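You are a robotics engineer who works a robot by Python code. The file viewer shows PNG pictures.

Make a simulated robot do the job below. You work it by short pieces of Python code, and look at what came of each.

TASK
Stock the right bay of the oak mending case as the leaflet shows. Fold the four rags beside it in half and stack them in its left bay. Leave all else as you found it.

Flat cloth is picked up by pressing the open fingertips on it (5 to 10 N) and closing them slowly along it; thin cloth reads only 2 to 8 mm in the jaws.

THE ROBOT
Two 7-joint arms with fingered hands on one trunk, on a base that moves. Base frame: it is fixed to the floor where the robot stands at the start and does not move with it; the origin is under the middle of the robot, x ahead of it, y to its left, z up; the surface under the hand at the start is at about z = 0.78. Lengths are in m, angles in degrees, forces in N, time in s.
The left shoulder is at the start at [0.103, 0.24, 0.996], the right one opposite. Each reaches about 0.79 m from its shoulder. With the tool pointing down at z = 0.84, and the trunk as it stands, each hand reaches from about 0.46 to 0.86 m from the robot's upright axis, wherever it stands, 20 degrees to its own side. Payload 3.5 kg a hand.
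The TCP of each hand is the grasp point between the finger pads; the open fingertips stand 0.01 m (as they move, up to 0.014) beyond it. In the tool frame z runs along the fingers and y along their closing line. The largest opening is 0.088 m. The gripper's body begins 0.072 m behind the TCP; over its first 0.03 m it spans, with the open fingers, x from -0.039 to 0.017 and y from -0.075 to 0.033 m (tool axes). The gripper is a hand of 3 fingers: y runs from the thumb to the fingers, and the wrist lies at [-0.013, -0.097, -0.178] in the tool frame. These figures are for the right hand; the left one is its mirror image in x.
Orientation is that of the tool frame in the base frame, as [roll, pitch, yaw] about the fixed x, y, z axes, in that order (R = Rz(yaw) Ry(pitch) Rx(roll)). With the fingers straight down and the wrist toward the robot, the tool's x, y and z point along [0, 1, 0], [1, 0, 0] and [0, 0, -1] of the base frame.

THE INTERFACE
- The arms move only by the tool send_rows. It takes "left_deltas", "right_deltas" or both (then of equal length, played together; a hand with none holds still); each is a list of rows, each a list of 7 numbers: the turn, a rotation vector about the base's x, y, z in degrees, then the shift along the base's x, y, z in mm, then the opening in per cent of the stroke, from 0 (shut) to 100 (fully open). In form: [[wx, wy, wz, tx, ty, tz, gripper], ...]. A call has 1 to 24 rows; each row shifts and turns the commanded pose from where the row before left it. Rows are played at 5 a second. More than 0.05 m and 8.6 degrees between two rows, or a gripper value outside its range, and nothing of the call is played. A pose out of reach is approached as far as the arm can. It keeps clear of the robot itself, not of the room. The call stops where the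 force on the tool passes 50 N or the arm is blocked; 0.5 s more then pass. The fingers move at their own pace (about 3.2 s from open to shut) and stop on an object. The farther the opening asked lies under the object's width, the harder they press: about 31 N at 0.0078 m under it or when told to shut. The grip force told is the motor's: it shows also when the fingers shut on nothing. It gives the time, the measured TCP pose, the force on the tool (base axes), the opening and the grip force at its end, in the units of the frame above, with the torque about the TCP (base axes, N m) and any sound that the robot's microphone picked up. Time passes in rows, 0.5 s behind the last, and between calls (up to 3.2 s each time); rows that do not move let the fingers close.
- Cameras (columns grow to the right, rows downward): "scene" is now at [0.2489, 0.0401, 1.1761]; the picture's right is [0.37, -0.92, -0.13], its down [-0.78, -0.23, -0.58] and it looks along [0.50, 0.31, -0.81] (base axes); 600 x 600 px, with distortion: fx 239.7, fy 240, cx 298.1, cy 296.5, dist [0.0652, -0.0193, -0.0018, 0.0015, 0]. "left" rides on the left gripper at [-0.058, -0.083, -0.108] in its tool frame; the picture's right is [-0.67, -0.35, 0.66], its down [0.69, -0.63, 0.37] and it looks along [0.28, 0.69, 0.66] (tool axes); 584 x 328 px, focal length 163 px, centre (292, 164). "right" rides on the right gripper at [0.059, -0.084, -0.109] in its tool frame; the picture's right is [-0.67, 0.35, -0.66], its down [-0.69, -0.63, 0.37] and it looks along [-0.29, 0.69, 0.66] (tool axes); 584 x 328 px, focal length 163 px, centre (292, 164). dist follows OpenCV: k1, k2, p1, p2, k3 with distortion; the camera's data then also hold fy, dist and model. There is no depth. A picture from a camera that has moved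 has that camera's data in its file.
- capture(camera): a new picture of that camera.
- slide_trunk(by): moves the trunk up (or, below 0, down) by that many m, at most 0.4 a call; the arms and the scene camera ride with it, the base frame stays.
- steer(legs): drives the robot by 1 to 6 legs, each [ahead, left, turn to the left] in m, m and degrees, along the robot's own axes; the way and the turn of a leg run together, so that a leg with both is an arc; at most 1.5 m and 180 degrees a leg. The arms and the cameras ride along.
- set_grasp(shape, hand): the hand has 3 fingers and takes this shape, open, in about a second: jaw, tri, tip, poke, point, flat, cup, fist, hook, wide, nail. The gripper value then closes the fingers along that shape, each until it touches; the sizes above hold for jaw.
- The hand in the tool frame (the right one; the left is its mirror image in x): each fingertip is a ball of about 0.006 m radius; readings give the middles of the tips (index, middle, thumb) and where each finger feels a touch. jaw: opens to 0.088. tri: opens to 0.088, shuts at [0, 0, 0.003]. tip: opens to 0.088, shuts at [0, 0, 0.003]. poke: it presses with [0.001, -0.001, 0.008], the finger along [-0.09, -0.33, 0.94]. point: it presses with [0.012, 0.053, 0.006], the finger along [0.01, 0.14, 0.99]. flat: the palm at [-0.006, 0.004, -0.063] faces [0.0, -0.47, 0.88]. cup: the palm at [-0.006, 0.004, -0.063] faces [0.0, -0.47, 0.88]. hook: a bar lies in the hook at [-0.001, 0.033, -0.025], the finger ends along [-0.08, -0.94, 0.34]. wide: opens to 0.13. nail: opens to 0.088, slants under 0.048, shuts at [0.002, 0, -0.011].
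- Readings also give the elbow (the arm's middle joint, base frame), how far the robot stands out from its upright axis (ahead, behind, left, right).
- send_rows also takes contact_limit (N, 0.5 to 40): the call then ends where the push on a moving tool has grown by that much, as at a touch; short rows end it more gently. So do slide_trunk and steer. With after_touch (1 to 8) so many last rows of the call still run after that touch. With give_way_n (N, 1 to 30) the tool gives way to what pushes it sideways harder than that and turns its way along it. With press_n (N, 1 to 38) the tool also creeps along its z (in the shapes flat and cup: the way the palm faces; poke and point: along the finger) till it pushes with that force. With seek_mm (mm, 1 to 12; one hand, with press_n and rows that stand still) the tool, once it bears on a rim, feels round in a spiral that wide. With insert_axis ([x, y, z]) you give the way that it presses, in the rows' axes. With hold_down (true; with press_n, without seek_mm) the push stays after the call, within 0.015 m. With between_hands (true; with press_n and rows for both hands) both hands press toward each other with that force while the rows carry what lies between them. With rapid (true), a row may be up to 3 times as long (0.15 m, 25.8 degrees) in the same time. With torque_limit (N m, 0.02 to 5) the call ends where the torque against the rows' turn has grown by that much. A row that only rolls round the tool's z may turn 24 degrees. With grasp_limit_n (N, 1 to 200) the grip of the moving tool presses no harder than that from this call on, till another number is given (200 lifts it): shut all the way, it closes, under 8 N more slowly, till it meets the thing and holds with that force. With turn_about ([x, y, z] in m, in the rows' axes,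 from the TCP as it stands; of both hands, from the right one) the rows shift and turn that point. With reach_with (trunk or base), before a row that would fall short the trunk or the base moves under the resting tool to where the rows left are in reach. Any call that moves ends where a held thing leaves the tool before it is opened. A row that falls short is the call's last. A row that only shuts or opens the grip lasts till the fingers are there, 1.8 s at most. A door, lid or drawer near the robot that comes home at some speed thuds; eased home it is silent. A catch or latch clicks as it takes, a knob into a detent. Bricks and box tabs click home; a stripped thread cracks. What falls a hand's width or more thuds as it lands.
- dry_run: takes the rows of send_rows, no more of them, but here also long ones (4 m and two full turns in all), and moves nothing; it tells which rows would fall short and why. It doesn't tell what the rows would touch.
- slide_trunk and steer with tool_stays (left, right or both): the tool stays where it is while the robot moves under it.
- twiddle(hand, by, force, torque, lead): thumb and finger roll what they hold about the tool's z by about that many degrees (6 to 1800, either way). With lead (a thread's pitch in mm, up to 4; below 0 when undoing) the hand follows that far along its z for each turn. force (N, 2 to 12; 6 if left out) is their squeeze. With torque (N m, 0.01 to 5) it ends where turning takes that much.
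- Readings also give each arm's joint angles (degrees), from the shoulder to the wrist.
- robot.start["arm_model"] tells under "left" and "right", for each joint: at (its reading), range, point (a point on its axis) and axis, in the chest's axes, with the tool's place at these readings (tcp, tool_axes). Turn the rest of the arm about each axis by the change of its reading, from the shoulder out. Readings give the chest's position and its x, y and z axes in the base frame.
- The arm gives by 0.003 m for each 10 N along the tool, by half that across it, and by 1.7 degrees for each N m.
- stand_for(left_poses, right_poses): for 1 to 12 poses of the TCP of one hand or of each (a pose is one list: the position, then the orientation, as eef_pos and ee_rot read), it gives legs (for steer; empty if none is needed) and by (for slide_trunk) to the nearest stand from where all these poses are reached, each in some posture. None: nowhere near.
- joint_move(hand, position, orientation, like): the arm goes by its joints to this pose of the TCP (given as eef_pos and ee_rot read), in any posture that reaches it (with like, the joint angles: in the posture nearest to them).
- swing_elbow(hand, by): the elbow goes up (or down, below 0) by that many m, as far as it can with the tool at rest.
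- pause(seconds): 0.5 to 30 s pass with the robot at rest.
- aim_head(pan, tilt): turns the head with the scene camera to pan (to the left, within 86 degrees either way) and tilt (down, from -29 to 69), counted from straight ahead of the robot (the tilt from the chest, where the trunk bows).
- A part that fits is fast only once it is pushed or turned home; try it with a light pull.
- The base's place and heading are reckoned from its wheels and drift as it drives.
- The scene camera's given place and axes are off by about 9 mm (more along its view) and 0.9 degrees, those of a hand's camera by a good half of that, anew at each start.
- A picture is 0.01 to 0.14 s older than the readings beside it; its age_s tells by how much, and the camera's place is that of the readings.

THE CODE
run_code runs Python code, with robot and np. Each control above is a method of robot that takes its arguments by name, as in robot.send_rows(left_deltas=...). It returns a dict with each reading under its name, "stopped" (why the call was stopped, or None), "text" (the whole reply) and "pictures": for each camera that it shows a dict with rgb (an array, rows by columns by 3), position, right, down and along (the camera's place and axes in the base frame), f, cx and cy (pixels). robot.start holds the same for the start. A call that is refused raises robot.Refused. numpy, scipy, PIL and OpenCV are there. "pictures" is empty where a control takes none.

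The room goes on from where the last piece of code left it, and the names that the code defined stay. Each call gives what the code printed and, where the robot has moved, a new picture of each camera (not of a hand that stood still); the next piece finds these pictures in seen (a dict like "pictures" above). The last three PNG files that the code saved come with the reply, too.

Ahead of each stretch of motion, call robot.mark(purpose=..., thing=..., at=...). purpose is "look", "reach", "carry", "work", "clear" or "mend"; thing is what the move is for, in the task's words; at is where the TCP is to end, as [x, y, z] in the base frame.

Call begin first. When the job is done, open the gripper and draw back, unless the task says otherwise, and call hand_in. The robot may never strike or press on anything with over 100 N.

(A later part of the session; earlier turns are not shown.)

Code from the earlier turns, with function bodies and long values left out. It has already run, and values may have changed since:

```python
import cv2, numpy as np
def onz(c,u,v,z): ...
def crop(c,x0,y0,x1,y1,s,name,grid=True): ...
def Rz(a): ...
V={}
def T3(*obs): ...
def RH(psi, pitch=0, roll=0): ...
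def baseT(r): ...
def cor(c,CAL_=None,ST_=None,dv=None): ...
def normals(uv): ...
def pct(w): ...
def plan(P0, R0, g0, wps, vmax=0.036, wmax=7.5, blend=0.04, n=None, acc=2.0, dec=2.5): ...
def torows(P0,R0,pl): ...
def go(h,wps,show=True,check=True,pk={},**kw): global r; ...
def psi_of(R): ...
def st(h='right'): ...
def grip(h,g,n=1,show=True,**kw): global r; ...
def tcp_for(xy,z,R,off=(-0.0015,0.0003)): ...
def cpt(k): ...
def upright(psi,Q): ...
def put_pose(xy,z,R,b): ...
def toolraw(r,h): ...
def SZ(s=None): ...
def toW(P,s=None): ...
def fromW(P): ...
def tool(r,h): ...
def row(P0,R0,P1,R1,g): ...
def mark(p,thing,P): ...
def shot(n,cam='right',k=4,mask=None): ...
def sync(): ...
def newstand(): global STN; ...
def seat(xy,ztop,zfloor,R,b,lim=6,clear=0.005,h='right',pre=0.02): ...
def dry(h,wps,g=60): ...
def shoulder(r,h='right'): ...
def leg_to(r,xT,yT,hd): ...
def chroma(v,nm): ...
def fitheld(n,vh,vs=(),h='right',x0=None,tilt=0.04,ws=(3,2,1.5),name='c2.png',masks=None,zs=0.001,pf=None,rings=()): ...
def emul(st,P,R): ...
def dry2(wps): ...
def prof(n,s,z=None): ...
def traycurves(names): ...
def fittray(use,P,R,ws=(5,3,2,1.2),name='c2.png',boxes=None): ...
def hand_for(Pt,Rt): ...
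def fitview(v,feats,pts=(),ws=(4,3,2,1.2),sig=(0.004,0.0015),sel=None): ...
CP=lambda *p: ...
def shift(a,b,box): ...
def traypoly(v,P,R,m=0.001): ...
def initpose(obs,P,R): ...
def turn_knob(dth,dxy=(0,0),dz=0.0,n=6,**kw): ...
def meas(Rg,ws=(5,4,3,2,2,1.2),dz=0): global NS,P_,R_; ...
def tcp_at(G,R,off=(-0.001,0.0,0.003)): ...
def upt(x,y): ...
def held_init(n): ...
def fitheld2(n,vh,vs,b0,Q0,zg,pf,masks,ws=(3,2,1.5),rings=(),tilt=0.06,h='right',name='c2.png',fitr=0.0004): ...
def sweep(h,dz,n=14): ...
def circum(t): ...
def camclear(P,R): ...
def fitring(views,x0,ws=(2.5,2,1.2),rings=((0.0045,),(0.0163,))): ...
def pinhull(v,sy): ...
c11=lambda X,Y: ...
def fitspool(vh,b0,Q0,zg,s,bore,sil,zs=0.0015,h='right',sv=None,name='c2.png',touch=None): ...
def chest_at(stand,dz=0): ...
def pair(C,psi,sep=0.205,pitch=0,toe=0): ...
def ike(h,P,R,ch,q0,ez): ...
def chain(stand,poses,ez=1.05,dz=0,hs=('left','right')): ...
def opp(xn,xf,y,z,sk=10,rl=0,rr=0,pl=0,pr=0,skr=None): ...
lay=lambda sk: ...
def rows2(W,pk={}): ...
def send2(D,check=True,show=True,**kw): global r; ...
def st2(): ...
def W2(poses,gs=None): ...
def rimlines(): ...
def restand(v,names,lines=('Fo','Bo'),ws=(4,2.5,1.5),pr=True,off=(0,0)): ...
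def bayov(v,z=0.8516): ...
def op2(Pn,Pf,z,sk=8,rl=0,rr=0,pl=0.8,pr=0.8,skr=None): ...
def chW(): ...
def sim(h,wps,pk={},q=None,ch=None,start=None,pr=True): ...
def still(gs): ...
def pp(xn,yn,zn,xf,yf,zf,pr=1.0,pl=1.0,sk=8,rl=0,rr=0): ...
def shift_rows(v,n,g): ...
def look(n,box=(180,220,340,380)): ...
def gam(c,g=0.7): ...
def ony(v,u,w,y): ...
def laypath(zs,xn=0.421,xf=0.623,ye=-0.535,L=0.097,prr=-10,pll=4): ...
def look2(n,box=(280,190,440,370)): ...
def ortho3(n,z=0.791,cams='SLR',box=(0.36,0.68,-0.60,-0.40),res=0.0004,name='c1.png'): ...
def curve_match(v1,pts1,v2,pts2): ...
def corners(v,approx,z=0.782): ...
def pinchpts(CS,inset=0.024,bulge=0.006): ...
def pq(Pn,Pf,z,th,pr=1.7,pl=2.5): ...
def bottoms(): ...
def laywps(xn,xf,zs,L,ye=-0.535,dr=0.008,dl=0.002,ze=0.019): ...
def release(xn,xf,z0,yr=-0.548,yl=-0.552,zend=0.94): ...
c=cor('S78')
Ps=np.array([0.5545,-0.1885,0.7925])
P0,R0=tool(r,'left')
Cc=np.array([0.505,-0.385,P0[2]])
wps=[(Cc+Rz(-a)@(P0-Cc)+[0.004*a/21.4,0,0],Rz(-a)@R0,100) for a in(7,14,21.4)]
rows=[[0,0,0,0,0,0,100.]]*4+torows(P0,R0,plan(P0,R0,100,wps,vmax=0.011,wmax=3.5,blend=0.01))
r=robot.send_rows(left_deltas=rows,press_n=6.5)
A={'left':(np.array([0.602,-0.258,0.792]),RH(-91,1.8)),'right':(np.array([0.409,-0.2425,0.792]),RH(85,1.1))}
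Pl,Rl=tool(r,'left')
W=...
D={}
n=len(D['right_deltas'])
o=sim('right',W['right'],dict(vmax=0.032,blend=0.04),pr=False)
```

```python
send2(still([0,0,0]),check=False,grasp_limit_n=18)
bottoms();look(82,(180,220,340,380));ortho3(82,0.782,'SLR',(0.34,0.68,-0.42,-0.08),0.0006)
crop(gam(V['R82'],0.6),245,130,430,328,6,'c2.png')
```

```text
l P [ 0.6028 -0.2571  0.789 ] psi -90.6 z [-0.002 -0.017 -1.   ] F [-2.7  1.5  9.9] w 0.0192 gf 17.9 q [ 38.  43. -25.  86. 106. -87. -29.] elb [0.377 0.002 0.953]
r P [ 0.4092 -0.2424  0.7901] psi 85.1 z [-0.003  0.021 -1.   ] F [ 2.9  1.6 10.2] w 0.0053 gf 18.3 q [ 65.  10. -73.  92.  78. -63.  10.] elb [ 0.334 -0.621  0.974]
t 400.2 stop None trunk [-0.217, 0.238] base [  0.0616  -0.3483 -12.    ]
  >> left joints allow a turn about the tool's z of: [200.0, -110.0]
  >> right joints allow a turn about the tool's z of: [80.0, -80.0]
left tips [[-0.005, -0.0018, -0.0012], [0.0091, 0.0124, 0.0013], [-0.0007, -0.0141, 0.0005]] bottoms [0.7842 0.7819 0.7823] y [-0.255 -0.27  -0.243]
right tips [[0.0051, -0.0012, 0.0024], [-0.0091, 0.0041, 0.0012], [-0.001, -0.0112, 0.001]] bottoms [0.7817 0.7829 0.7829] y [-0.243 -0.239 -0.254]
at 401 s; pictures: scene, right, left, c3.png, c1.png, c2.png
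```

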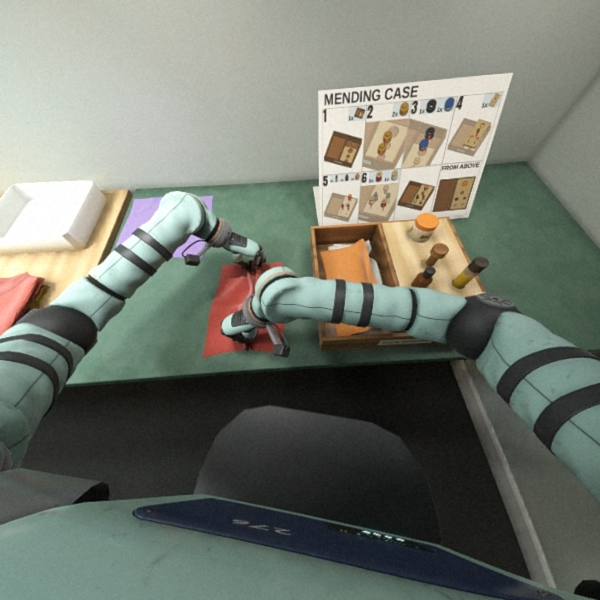

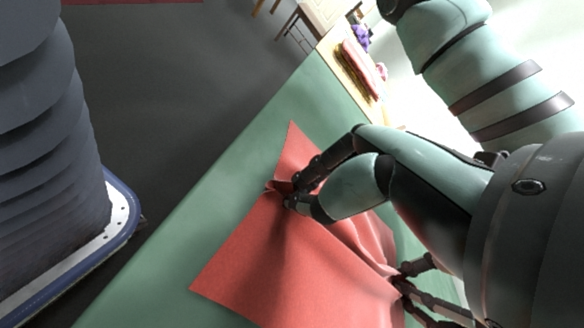

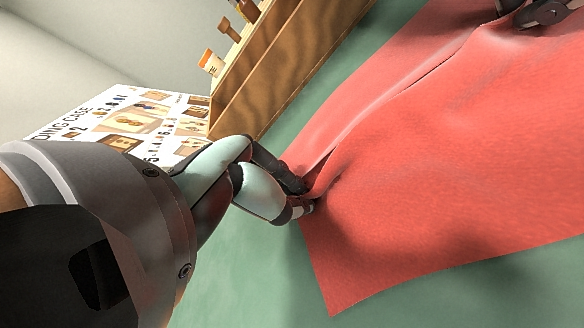

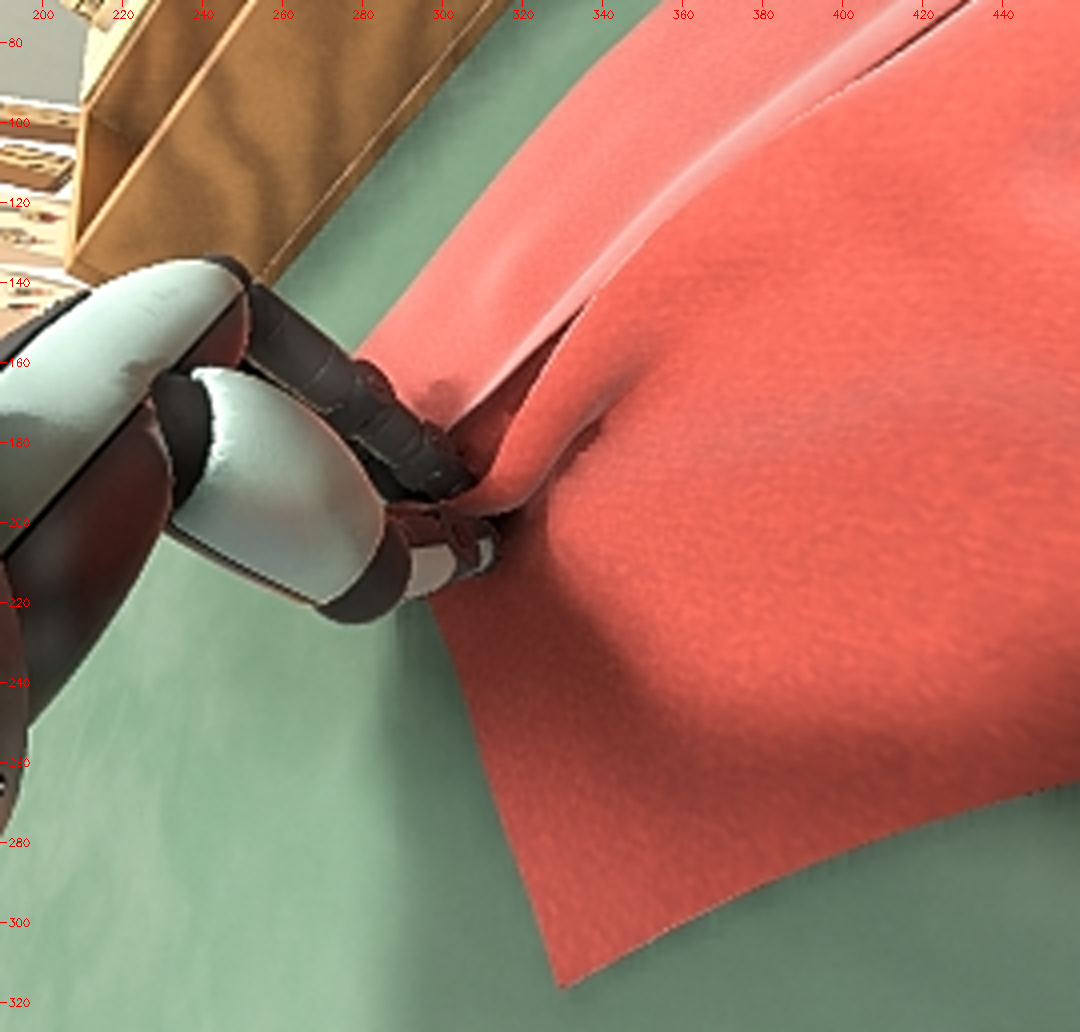

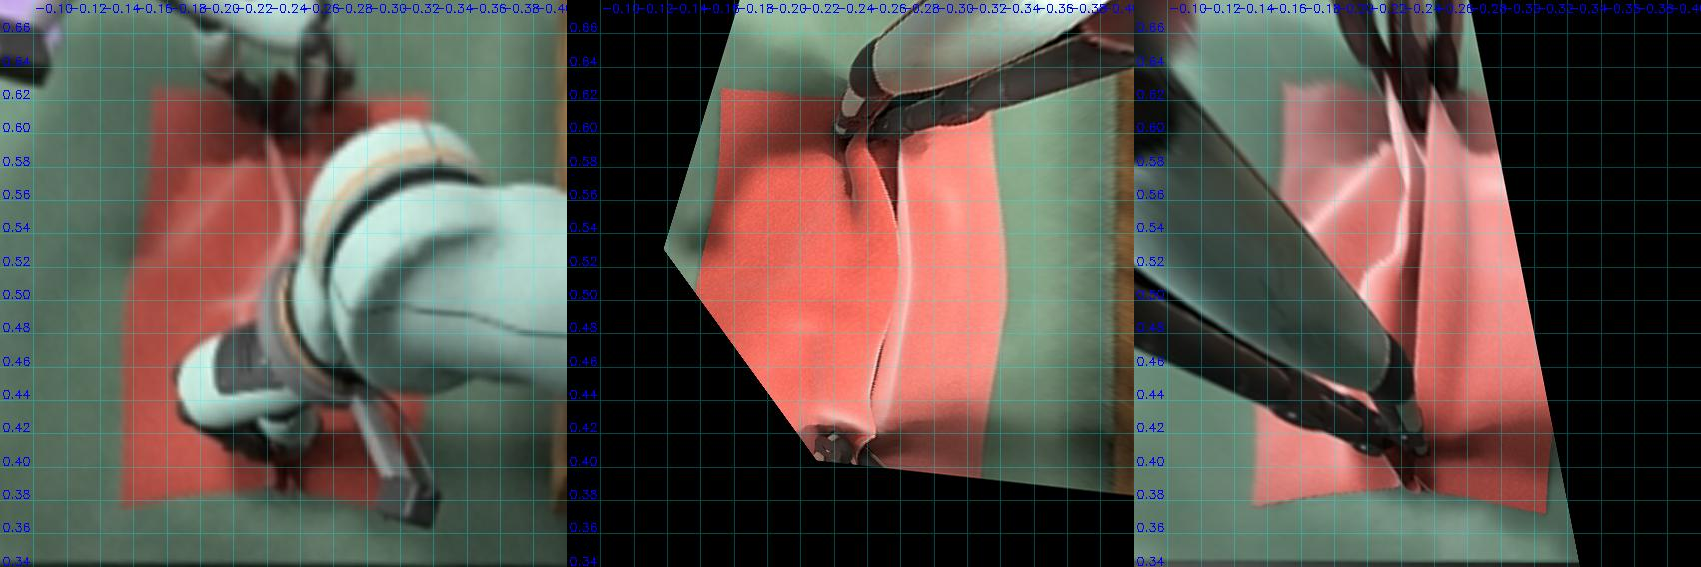

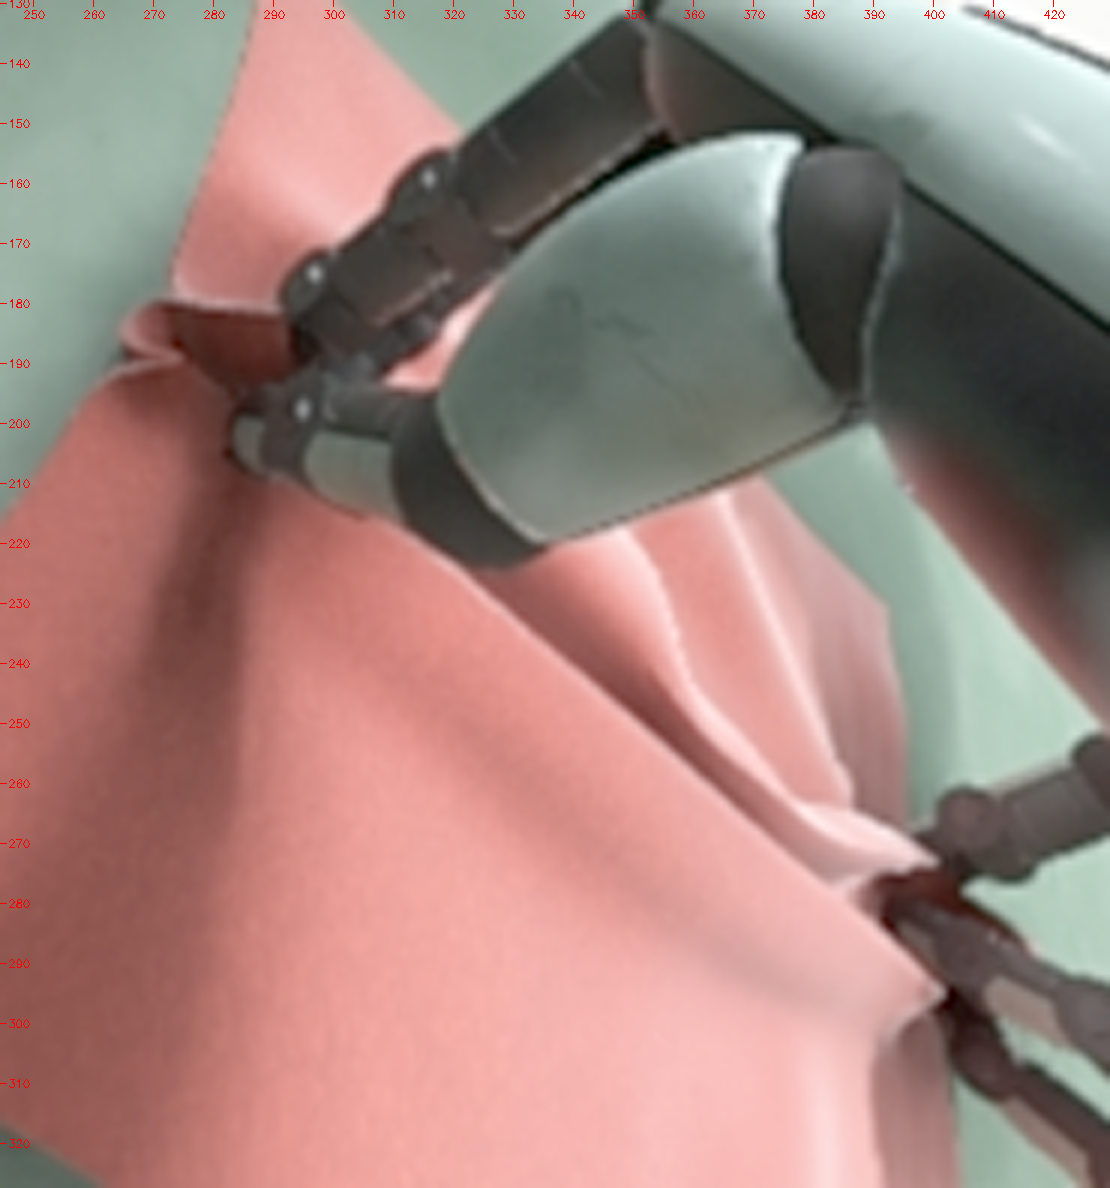

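```python
mark('work','red rag',[0.43,-0.28,0.935])
Pl,Rl=tool(r,'left');Pr,Rr=tool(r,'right')
W={'left':[(Pl+[0,0,0.07],RH(-90.5,1.5),0),(np.array([0.618,-0.285,0.935]),RH(-90,1),0)],
   'right':[(Pr+[0,0,0.07],RH(85,1.1),0),(np.array([0.423,-0.278,0.935]),RH(90,0),0)]}
send2(rows2(W,dict(vmax=0.022,acc=4,blend=0.03)))
bottoms()
shot('S83','scene',2);shot('L83','left',2);shot('R83','right',2)
crop(gam(V['R83']),200,150,430,328,5,'c1.png');crop(V['L83'],270,0,584,290,4,'c2.png');crop(gam(V['S83']),200,220,330,380,6,'c3.png')
```

```text
l P [ 0.6172 -0.2858  0.9315] psi -90.1 z [-0.002 -0.028 -1.   ] F [-0.2 -1.9 -1. ] w 0.0 gf 18.2 q [ 54.  50. -28.  92. 119. -95. -11.] elb [0.426 0.004 1.027]
r P [ 0.4227 -0.279   0.9307] psi 89.7 z [ 0.004  0.003 -1.   ] F [ 0.3 -0.7  1. ] w 0.0015 gf 18.0 q [ 81.  19. -64. 104. 100. -75.  15.] elb [ 0.373 -0.655  1.066]
t 404.0 stop None trunk [-0.217, 0.238] base [  0.0616  -0.3484 -12.    ]
  >> left joints allow a turn about the tool's z of: [70.0, -130.0]
  >> right joints allow a turn about the tool's z of: [110.0, -90.0]
left tips [[-0.0055, -0.0038, 0.0016], [0.0065, -0.0002, 0.0018], [-0.0002, -0.0147, 0.0019]] bottoms [0.9238 0.9237 0.9232] y [-0.282 -0.286 -0.271]
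right tips [[0.0051, -0.0005, 0.0031], [-0.0084, 0.0028, 0.0016], [-0.0008, -0.0088, 0.0009]] bottoms [0.9216 0.9231 0.9238] y [-0.279 -0.276 -0.288]
at 405 s; pictures: scene, right, left, c1.png, c2.png, c3.png
```

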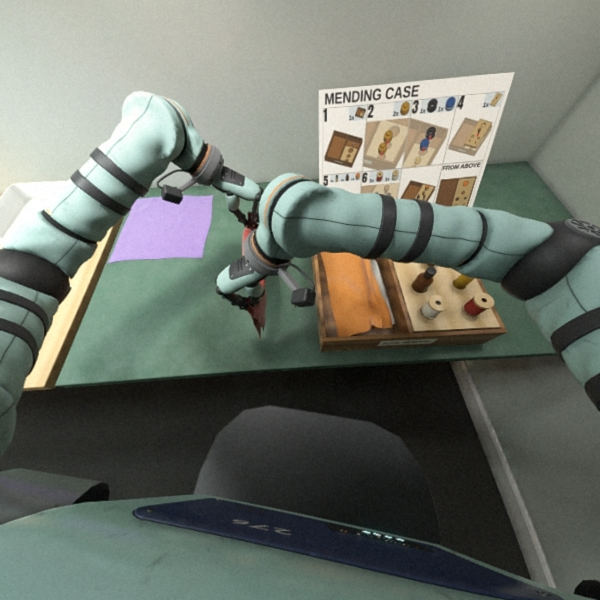

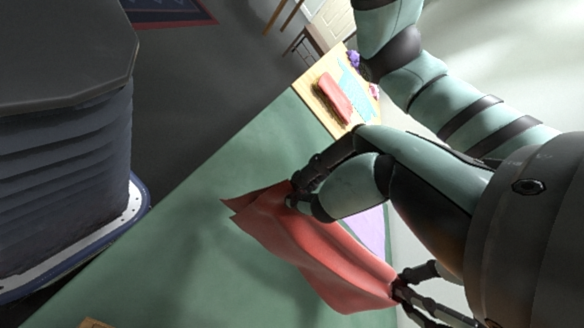

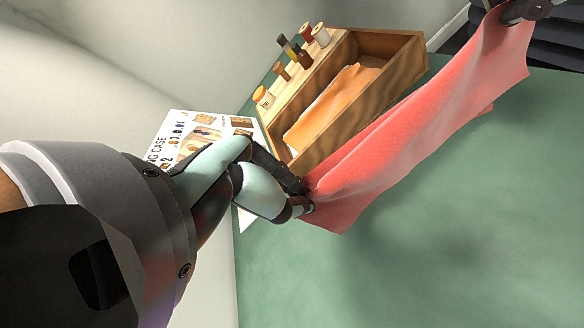

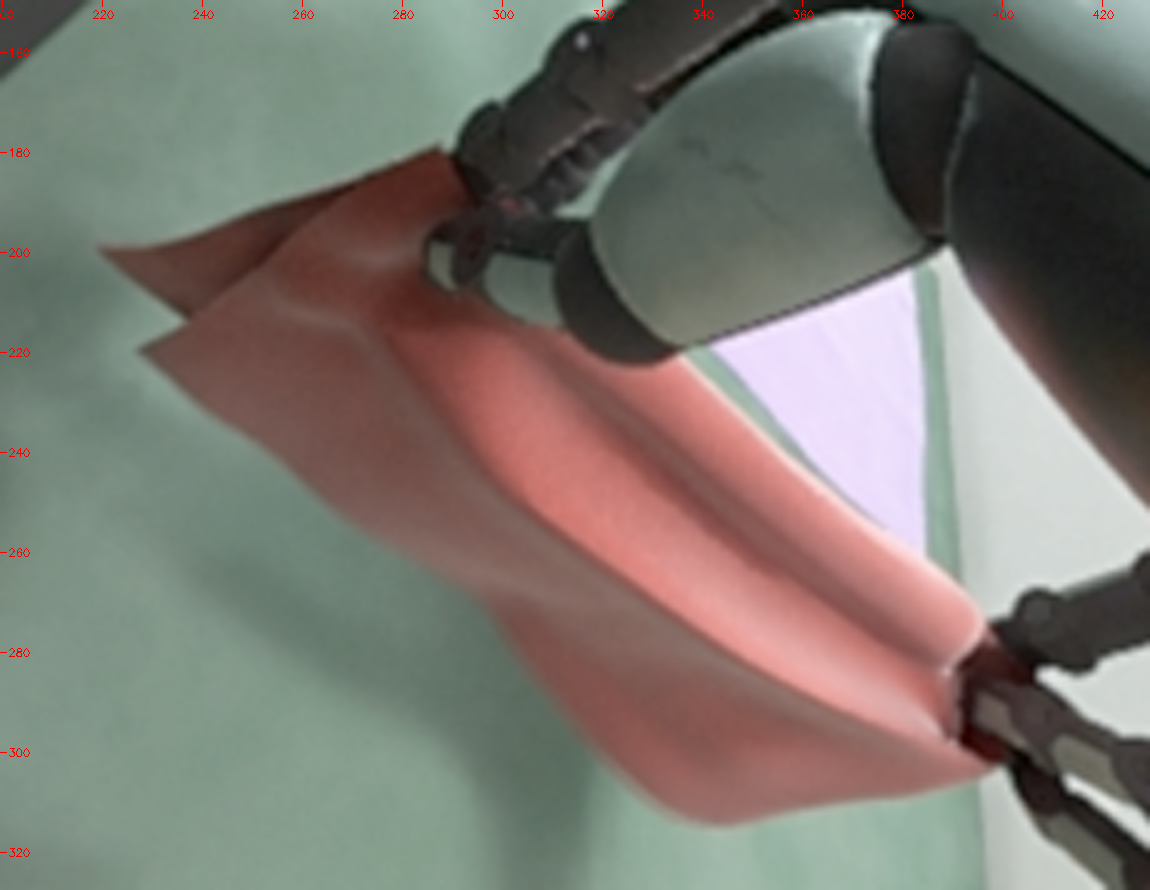

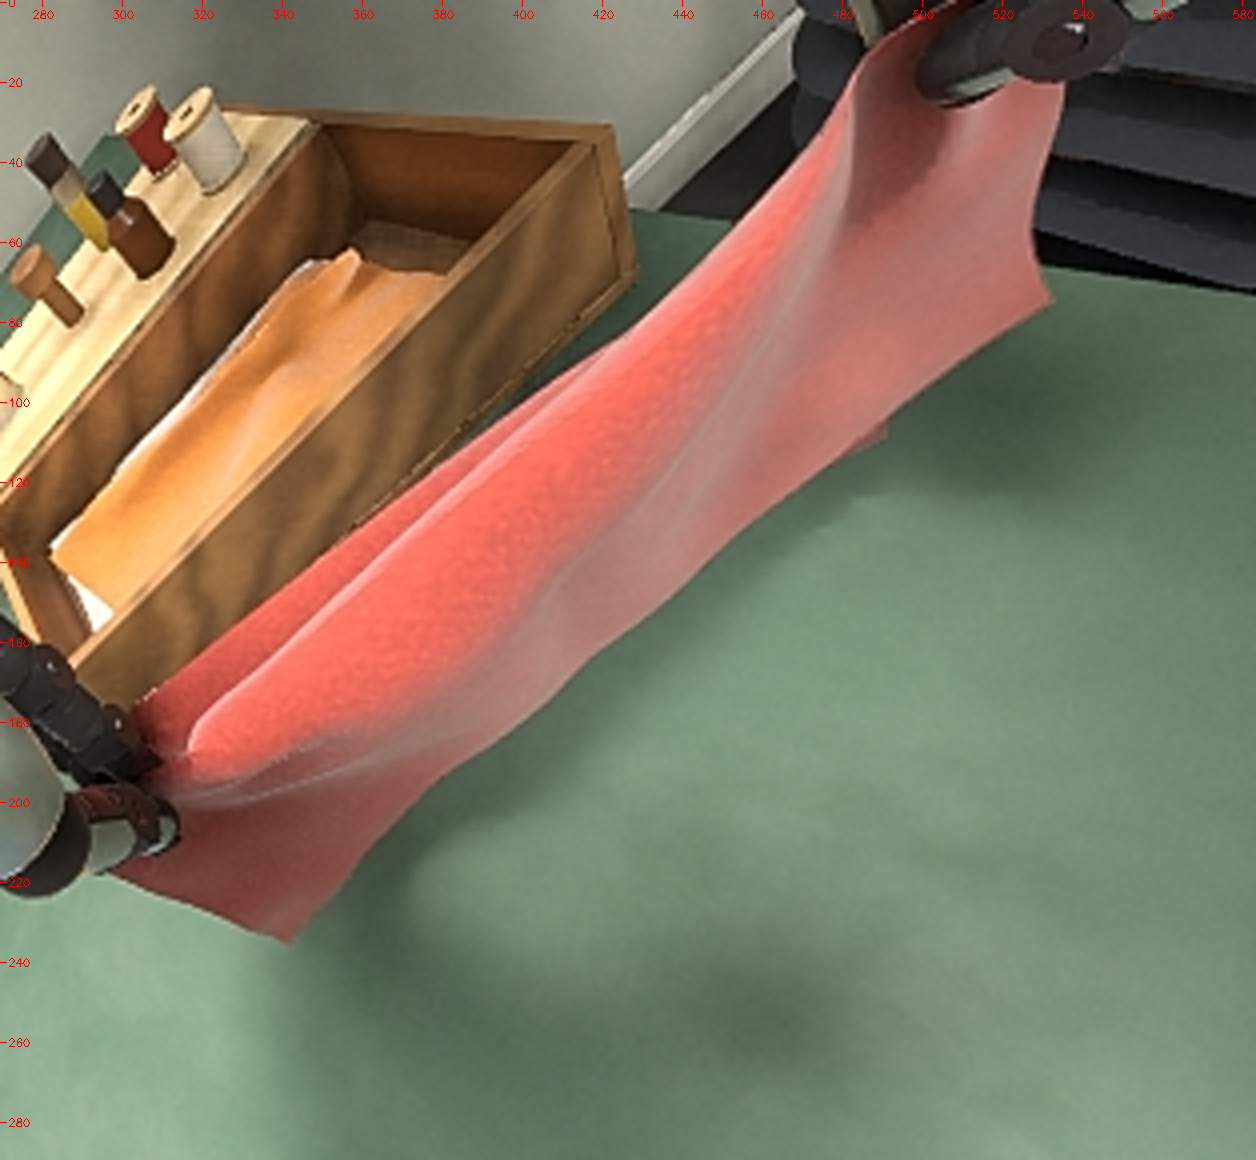

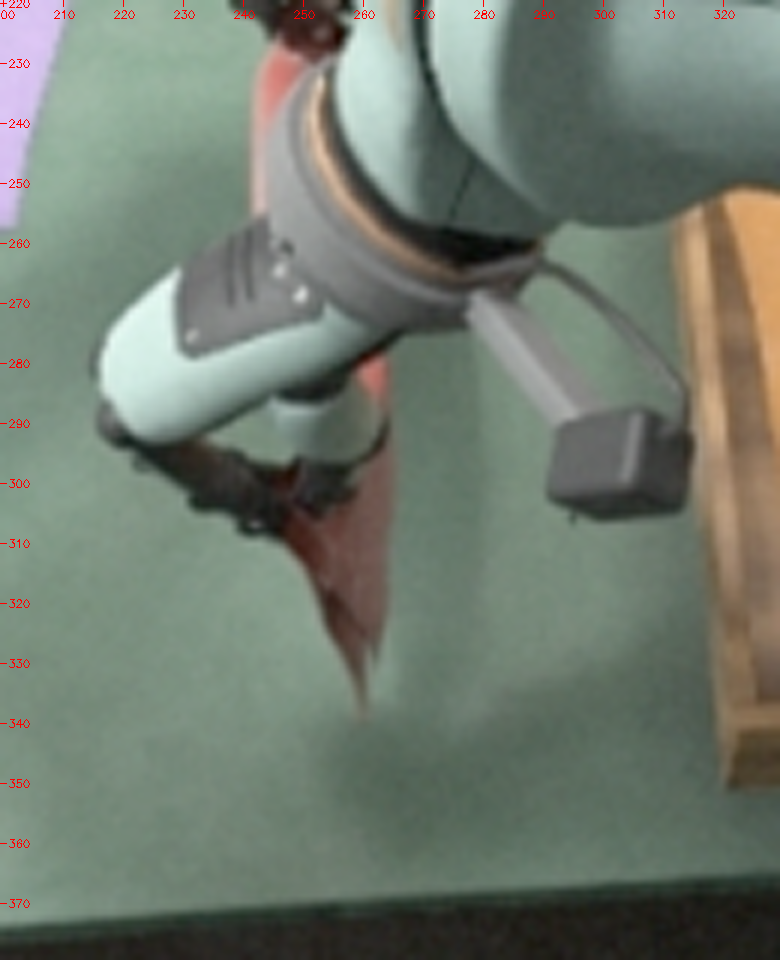

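```python
print('nearL',T3(('S83',(260,339)),('R83',(219,199)),('L83',(533,74.5))))
print('nearR',T3(('S83',(262,330)),('R83',(227,220)),('L83',(491,108))))
for y in(-0.26,-0.27,-0.28,-0.29,-0.30,-0.31): print(y,'farL',ony('L83',342,235,y).round(3),'farR',ony('R83',343,314.5,y).round(3),ony('R83',298,270,y).round(3))
```

```text
nearL (array([ 0.391 , -0.2836,  0.8279]), np.float64(4.8))
nearR (array([ 0.4192, -0.2886,  0.8076]), np.float64(2.0))
-0.26 farL [ 0.633 -0.26   0.848] farR [ 0.944 -0.26   0.628] [ 0.641 -0.26   0.715]
-0.27 farL [ 0.644 -0.27   0.819] farR [ 0.889 -0.27   0.667] [ 0.614 -0.27   0.745]
-0.28 farL [ 0.655 -0.28   0.789] farR [ 0.833 -0.28   0.706] [ 0.588 -0.28   0.776]
-0.29 farL [ 0.666 -0.29   0.76 ] farR [ 0.777 -0.29   0.744] [ 0.561 -0.29   0.806]
-0.3 farL [ 0.677 -0.3    0.73 ] farR [ 0.722 -0.3    0.783] [ 0.534 -0.3    0.837]
-0.31 farL [ 0.688 -0.31   0.701] farR [ 0.666 -0.31   0.822] [ 0.508 -0.31   0.867]
at 405 s; pictures: none, as the robot has not moved
```

```python
xn,xf=0.426,0.623
f=lambda y,z,pr,pl:pp(xn,y+0.004,z,xf,y-0.008,z,pr,pl,0)
LP=[f(-0.385,0.985,-2,1),f(-0.548,0.985,-3,1),f(-0.557,0.925,-2,0),f(-0.456,0.819,10,-10)]
W=W2(LP,0);pk=dict(vmax=0.024,blend=0.03)
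_=sim('right',W['right'],pk);_=sim('left',W['left'],pk)
D=rows2(W,pk);print(len(D['left_deltas']));print(robot.dry_run(**{k:v[:24] for k,v in D.items()})['text'].split('\n')[0])
```

```text
r [ 0.424 -0.304  0.944] [ 81.  24. -63. 106. 104. -76.  14.] elb [ 0.371 -0.676  1.074] wr [ 0.435 -0.4    1.123] 0.0000
r [ 0.425 -0.365  0.976] [ 82.  34. -59. 112. 113. -80.  11.] elb [ 0.357 -0.726  1.098] wr [ 0.438 -0.457  1.157] 0.0000
r [ 0.426 -0.432  0.985] [ 79.  45. -55. 116. 121. -83.   5.] elb [ 0.327 -0.779  1.105] wr [ 0.439 -0.521  1.167] 0.0000
r [ 0.426 -0.501  0.985] [ 73.  56. -51. 118. 128. -85.  -3.] elb [ 0.285 -0.824  1.107] wr [ 0.439 -0.589  1.167] 0.0000
r [ 0.426 -0.548  0.96 ] [ 66.  62. -48. 117. 129. -86. -13.] elb [ 0.25  -0.848  1.095] wr [ 0.439 -0.636  1.142] 0.0000
r [ 0.426 -0.53   0.901] [ 57.  56. -49. 116. 120. -80. -18.] elb [ 0.244 -0.838  1.049] wr [ 0.439 -0.629  1.077] 0.0000
r [ 0.426 -0.482  0.851] [ 51.  47. -51. 112. 111. -73. -22.] elb [ 0.246 -0.811  0.998] wr [ 0.439 -0.598  1.017] 0.0000
r [ 0.426 -0.452  0.819] [ 48.  42. -52. 108. 107. -70. -26.] elb [ 0.243 -0.789  0.968] wr [ 0.439 -0.578  0.977] 0.0000
r [ 0.426 -0.452  0.819] [ 48.  42. -52. 108. 107. -70. -26.] elb [ 0.243 -0.789  0.968] wr [ 0.439 -0.578  0.977] 0.0000
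l [ 0.619 -0.312  0.944] [ 58.  48. -30.  90. 118. -95.  -8.] elb [ 0.439 -0.016  1.032] wr [ 0.632 -0.21   1.12 ] 0.0000
l [ 0.622 -0.374  0.975] [ 67.  41. -34.  85. 115. -96.  -2.] elb [ 0.464 -0.064  1.052] wr [ 0.635 -0.273  1.151] 0.0000
l [ 0.623 -0.441  0.985] [ 74.  32. -37.  77. 111. -94.  -0.] elb [ 0.477 -0.122  1.065] wr [ 0.636 -0.341  1.161] 0.0000
l [ 0.623 -0.51   0.985] [ 81.  22. -40.  65. 106. -91.  -2.] elb [ 0.477 -0.186  1.079] wr [ 0.636 -0.41   1.161] 0.0000
l [ 0.623 -0.559  0.961] [ 84.  13. -41.  52. 102. -86.  -8.] elb [ 0.465 -0.236  1.084] wr [ 0.636 -0.46   1.138] 0.0000
l [ 0.623 -0.542  0.901] [ 79.  13. -43.  52.  98. -83. -11.] elb [ 0.459 -0.227  1.055] wr [ 0.636 -0.452  1.083] 0.0000
l [ 0.623 -0.494  0.851] [ 73.  17. -46.  57.  96. -84. -11.] elb [ 0.458 -0.194  1.028] wr [ 0.636 -0.42   1.039] 0.0000
l [ 0.623 -0.464  0.819] [ 69.  19. -47.  59.  95. -84. -12.] elb [ 0.454 -0.177  1.013] wr [ 0.636 -0.399  1.011] 0.0000
l [ 0.623 -0.464  0.819] [ 69.  19. -47.  59.  95. -84. -12.] elb [ 0.454 -0.177  1.013] wr [ 0.636 -0.399  1.011] 0.0000
23
every row is in reach
at 406 s; pictures: scene
```

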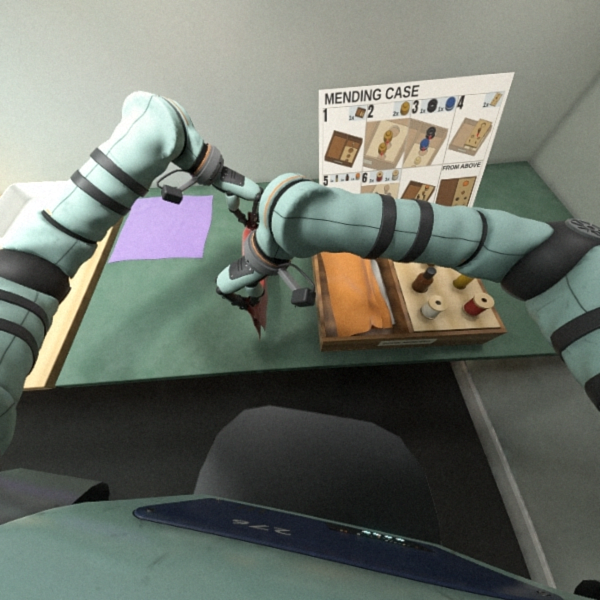

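```python
print(xn,xf,len(D['right_deltas']) if isinstance(D,dict) else type(D))
for p in LP: print({h:(np.round(p[h][0],3)) for h in p})
print(st2())
```

```text
0.426 0.623 23
{'left': array([ 0.623, -0.393,  0.985]), 'right': array([ 0.426, -0.381,  0.985])}
{'left': array([ 0.623, -0.556,  0.985]), 'right': array([ 0.426, -0.544,  0.985])}
{'left': array([ 0.623, -0.565,  0.925]), 'right': array([ 0.426, -0.553,  0.925])}
{'left': array([ 0.623, -0.464,  0.819]), 'right': array([ 0.426, -0.452,  0.819])}
l P [ 0.6172 -0.2858  0.9315] psi -90.1 z [-0.002 -0.028 -1.   ] F [-0.2 -1.9 -1. ] w 0.0 gf 18.2 q [ 54.  50. -28.  92. 119. -95. -11.] elb [0.426 0.004 1.027]
r P [ 0.4227 -0.279   0.9307] psi 89.7 z [ 0.004  0.003 -1.   ] F [ 0.3 -0.7  1. ] w 0.0015 gf 18.0 q [ 81.  19. -64. 104. 100. -75.  15.] elb [ 0.373 -0.655  1.066]
t 404.0 stop None trunk [-0.217, 0.238] base [  0.0616  -0.3484 -12.    ]
  >> left joints allow a turn about the tool's z of: [70.0, -130.0]
  >> right joints allow a turn about the tool's z of: [110.0, -90.0]
None
at 406 s; pictures: none, as the robot has not moved
```

```python
mark('carry','red rag',LP[-1]['right'][0]); send2(D)
look2(84)
```

```text
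l P [ 0.6232 -0.4645  0.8194] psi -89.8 z [ 0.001  0.174 -0.985] F [-0.8 -0.9  0. ] w 0.0 gf 17.8 q [ 68.  20. -46.  61.  94. -85. -11.] elb [ 0.454 -0.174  1.011]
r P [ 0.4257 -0.4529  0.8191] psi 90.4 z [-0.001  0.165 -0.986] F [ 0.9 -1.5  2. ] w 0.0015 gf 18.2 q [ 48.  42. -52. 109. 106. -70. -25.] elb [ 0.244 -0.79   0.969]
t 411.3 stop None trunk [-0.217, 0.238] base [  0.0616  -0.3484 -12.    ]
  >> left joints allow a turn about the tool's z of: [30.0, -140.0]
  >> right joints allow a turn about the tool's z of: [130.0, -220.0]
at 411 s; pictures: scene, right, left, c1.png, c2.png, c3.png
```

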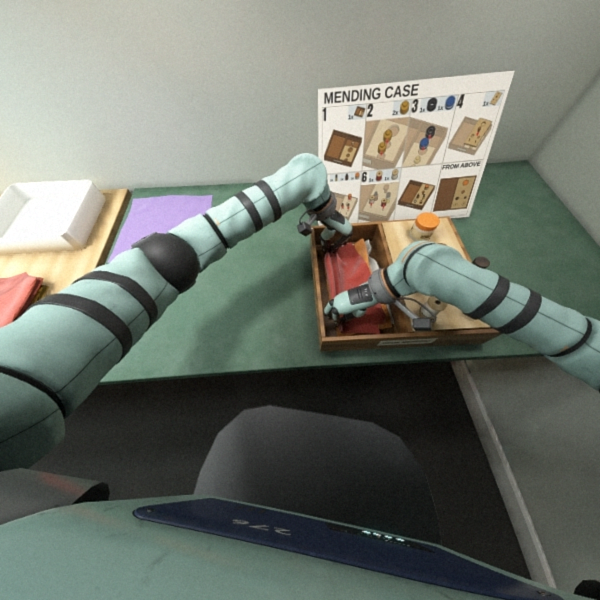

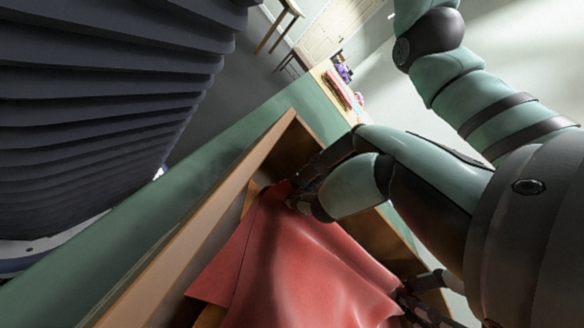

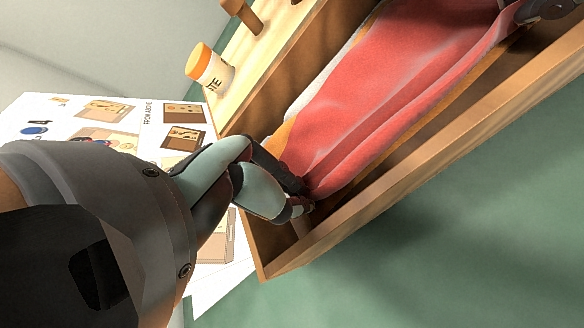

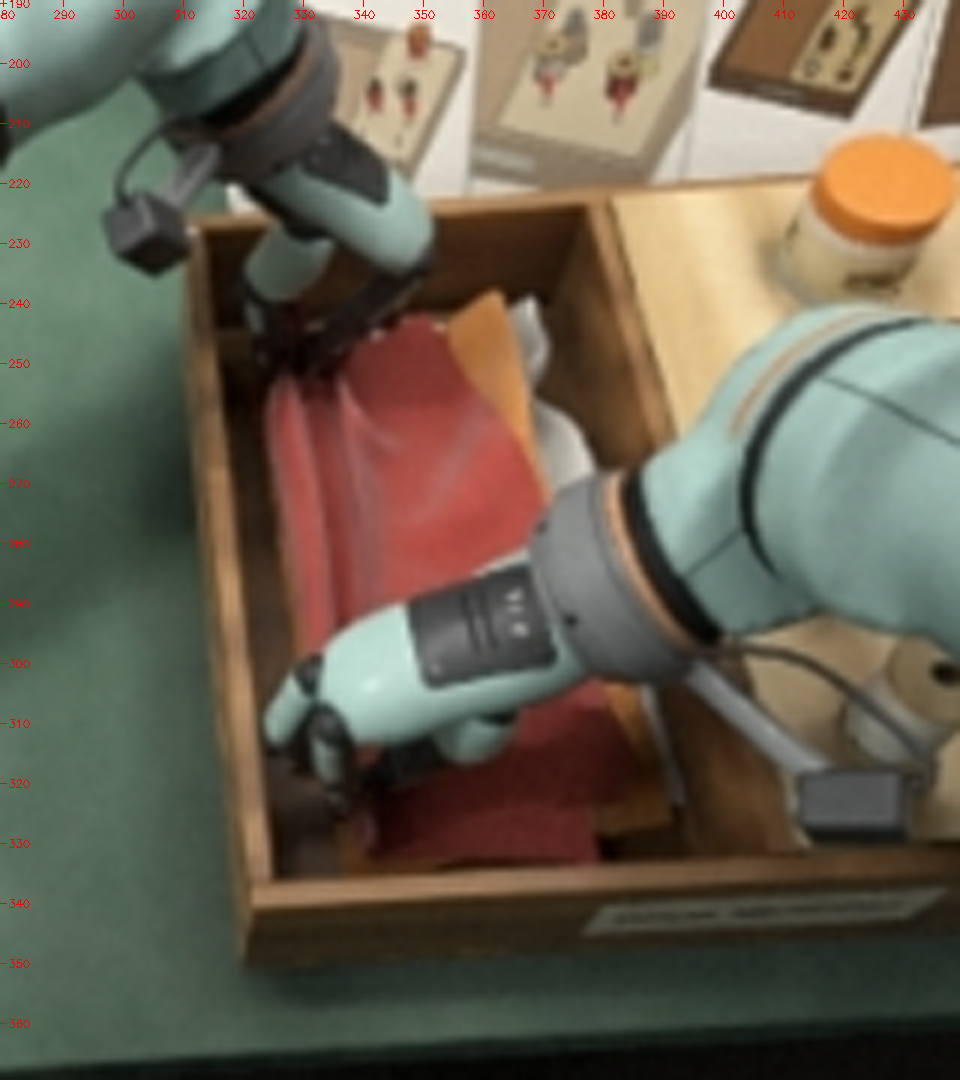

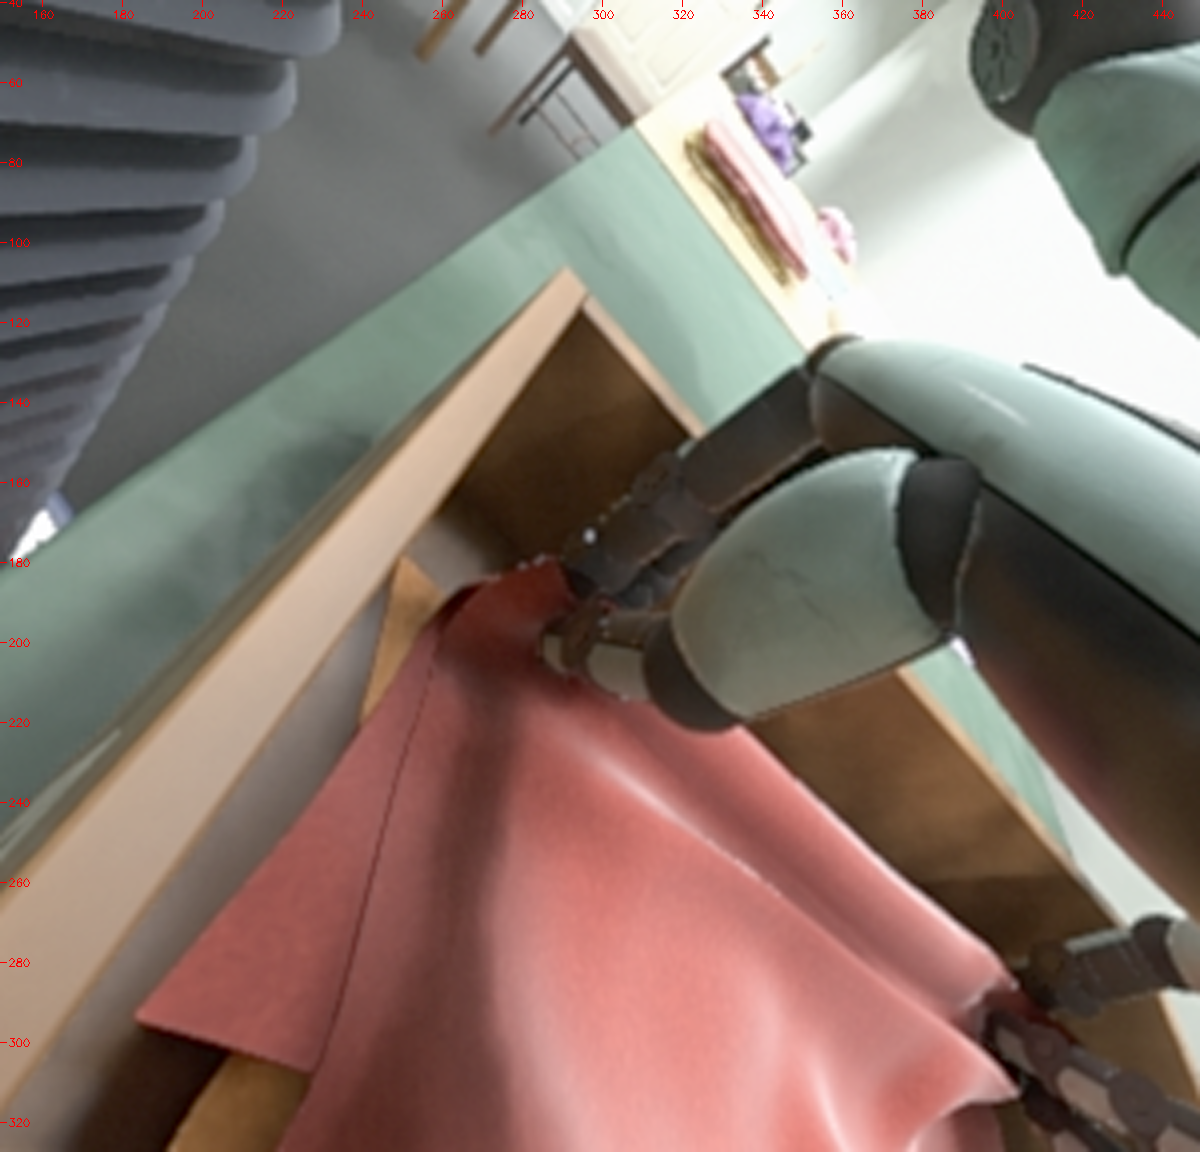

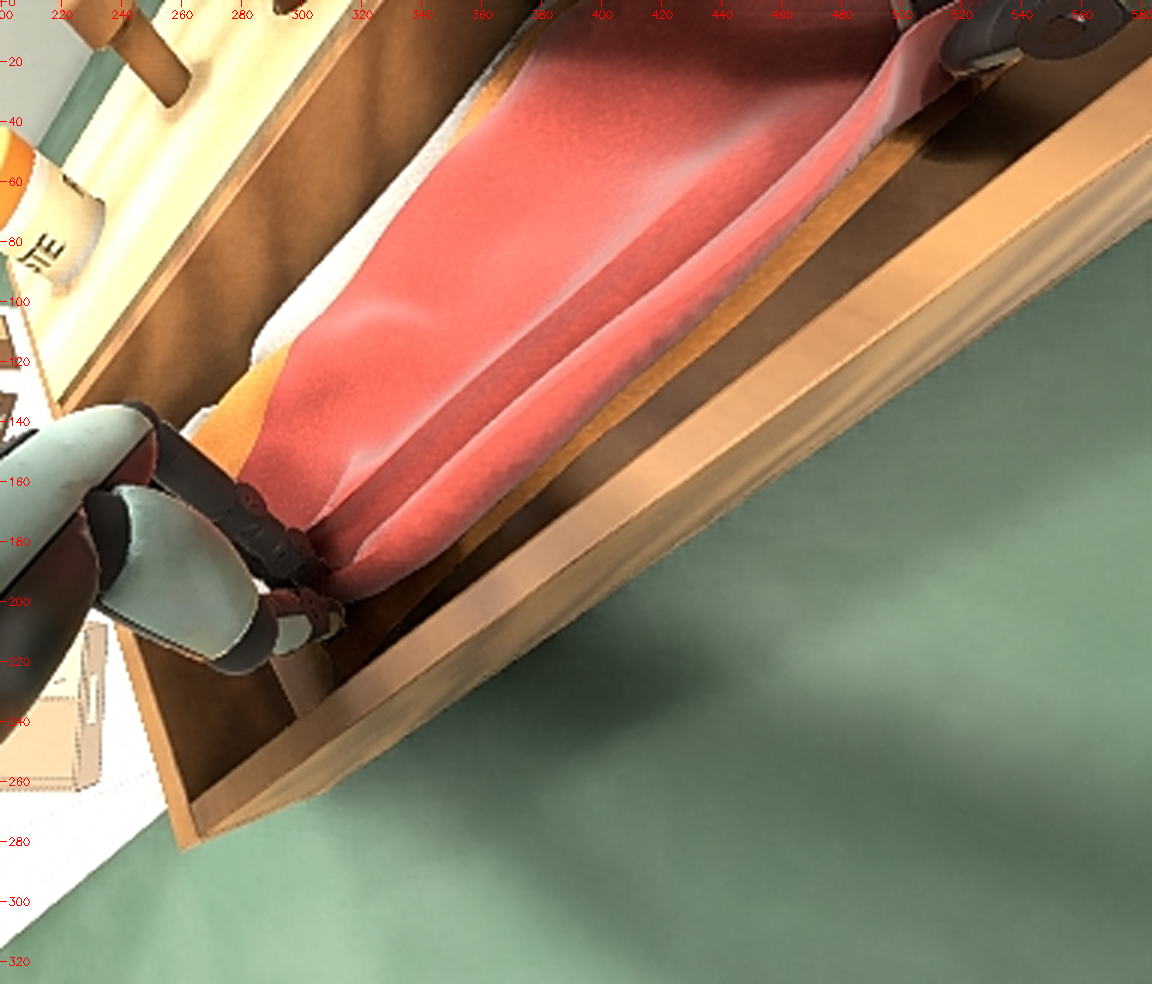

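```python
ortho3(84,0.805,('S','L','R'),(0.36,0.68,-0.60,-0.40),0.0006) if True else None
bottoms()
```

```text
left tips [[-0.005, -0.0036, 0.0014], [0.0065, -0.0002, 0.0018], [-0.0002, -0.0147, 0.0019]] bottoms [0.8126 0.8117 0.8141] y [-0.461 -0.464 -0.45 ]
right tips [[0.0051, -0.0008, 0.0017], [-0.0084, 0.0028, 0.0016], [-0.0008, -0.0088, 0.0009]] bottoms [0.8113 0.812  0.8108] y [-0.453 -0.45  -0.461]
at 411 s; pictures: c1.png
```

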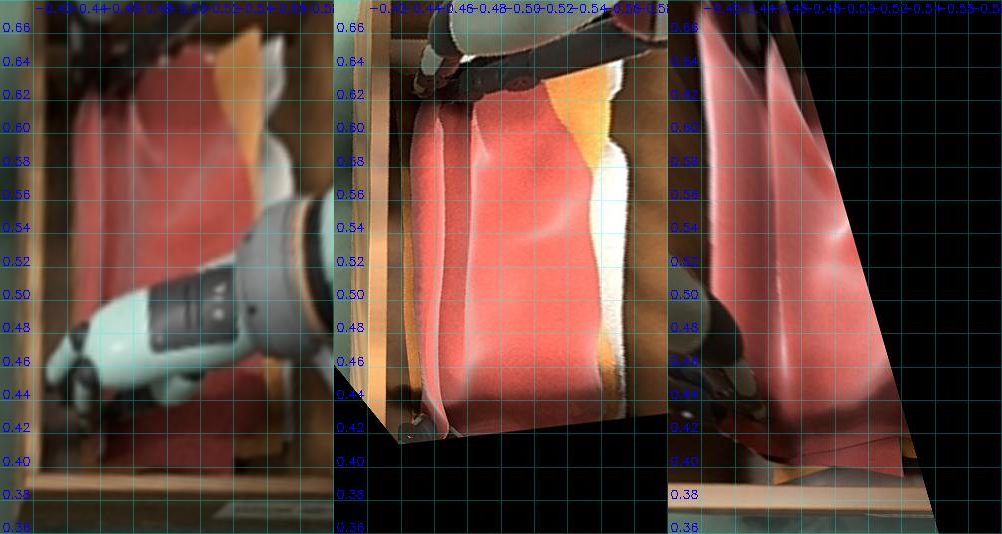

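```python
p1=pp(xn,-0.449,0.831,xf,-0.455,0.831,13,-18,0)
p2=pp(xn,-0.447,0.868,xf,-0.451,0.868,12,-15,0)
p3=pp(xn,-0.40,0.945,xf,-0.38,0.945,4,-3,0)
D1=rows2(W2([p1,p2,p3],[20,24,50]),dict(vmax=0.016,wmax=3.5,blend=0.01))
D={k:[[0,0,0,0,0,0,18.]]+[x[:6]+[max(x[6],18.)] for x in v] for k,v in D1.items()}
print(len(D['left_deltas']))
sim('right',[p['right'] for p in (p1,p2,p3)],dict(vmax=0.016,wmax=3.5,blend=0.01))
mark('clear','red rag',p3['right'][0]); send2(D)
look2(85)
```

```text
15
r [ 0.426 -0.449  0.835] [ 47.  42. -50. 109. 109. -69. -27.] elb [ 0.242 -0.792  0.967] wr [ 0.439 -0.583  0.986] 0.0000
r [ 0.426 -0.44   0.879] [ 54.  43. -51. 113. 110. -72. -17.] elb [ 0.266 -0.794  0.994] wr [ 0.439 -0.569  1.036] 0.0000
r [ 0.426 -0.416  0.92 ] [ 64.  41. -53. 115. 110. -75.  -5.] elb [ 0.302 -0.778  1.027] wr [ 0.439 -0.532  1.085] 0.0000
r [ 0.426 -0.4    0.945] [ 70.  39. -55. 115. 111. -77.   2.] elb [ 0.324 -0.764  1.052] wr [ 0.439 -0.509  1.116] 0.0000
r [ 0.426 -0.4    0.945] [ 70.  39. -55. 115. 111. -77.   2.] elb [ 0.324 -0.764  1.052] wr [ 0.439 -0.509  1.116] 0.0000
l P [ 0.6235 -0.3797  0.9455] psi -90.2 z [-0.002  0.052 -0.999] F [ 1.5 -2.   0. ] w 0.0428 gf 0.1 q [ 67.  39. -37.  84. 112. -96.  -2.] elb [ 0.464 -0.074  1.047]
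r P [ 0.4262 -0.3989  0.9454] psi 89.7 z [ 0.     0.073 -0.997] F [ 1.6 -0.2 -0.5] w 0.0431 gf 0.0 q [ 70.  40. -54. 116. 110. -77.   3.] elb [ 0.321 -0.764  1.053]
t 415.4 stop None trunk [-0.217, 0.238] base [  0.0616  -0.3484 -12.    ]
  >> left joints allow a turn about the tool's z of: [70.0, -170.0]
  >> right joints allow a turn about the tool's z of: [110.0, -80.0]
at 415 s; pictures: scene, right, left, c1.png, c2.png, c3.png
```

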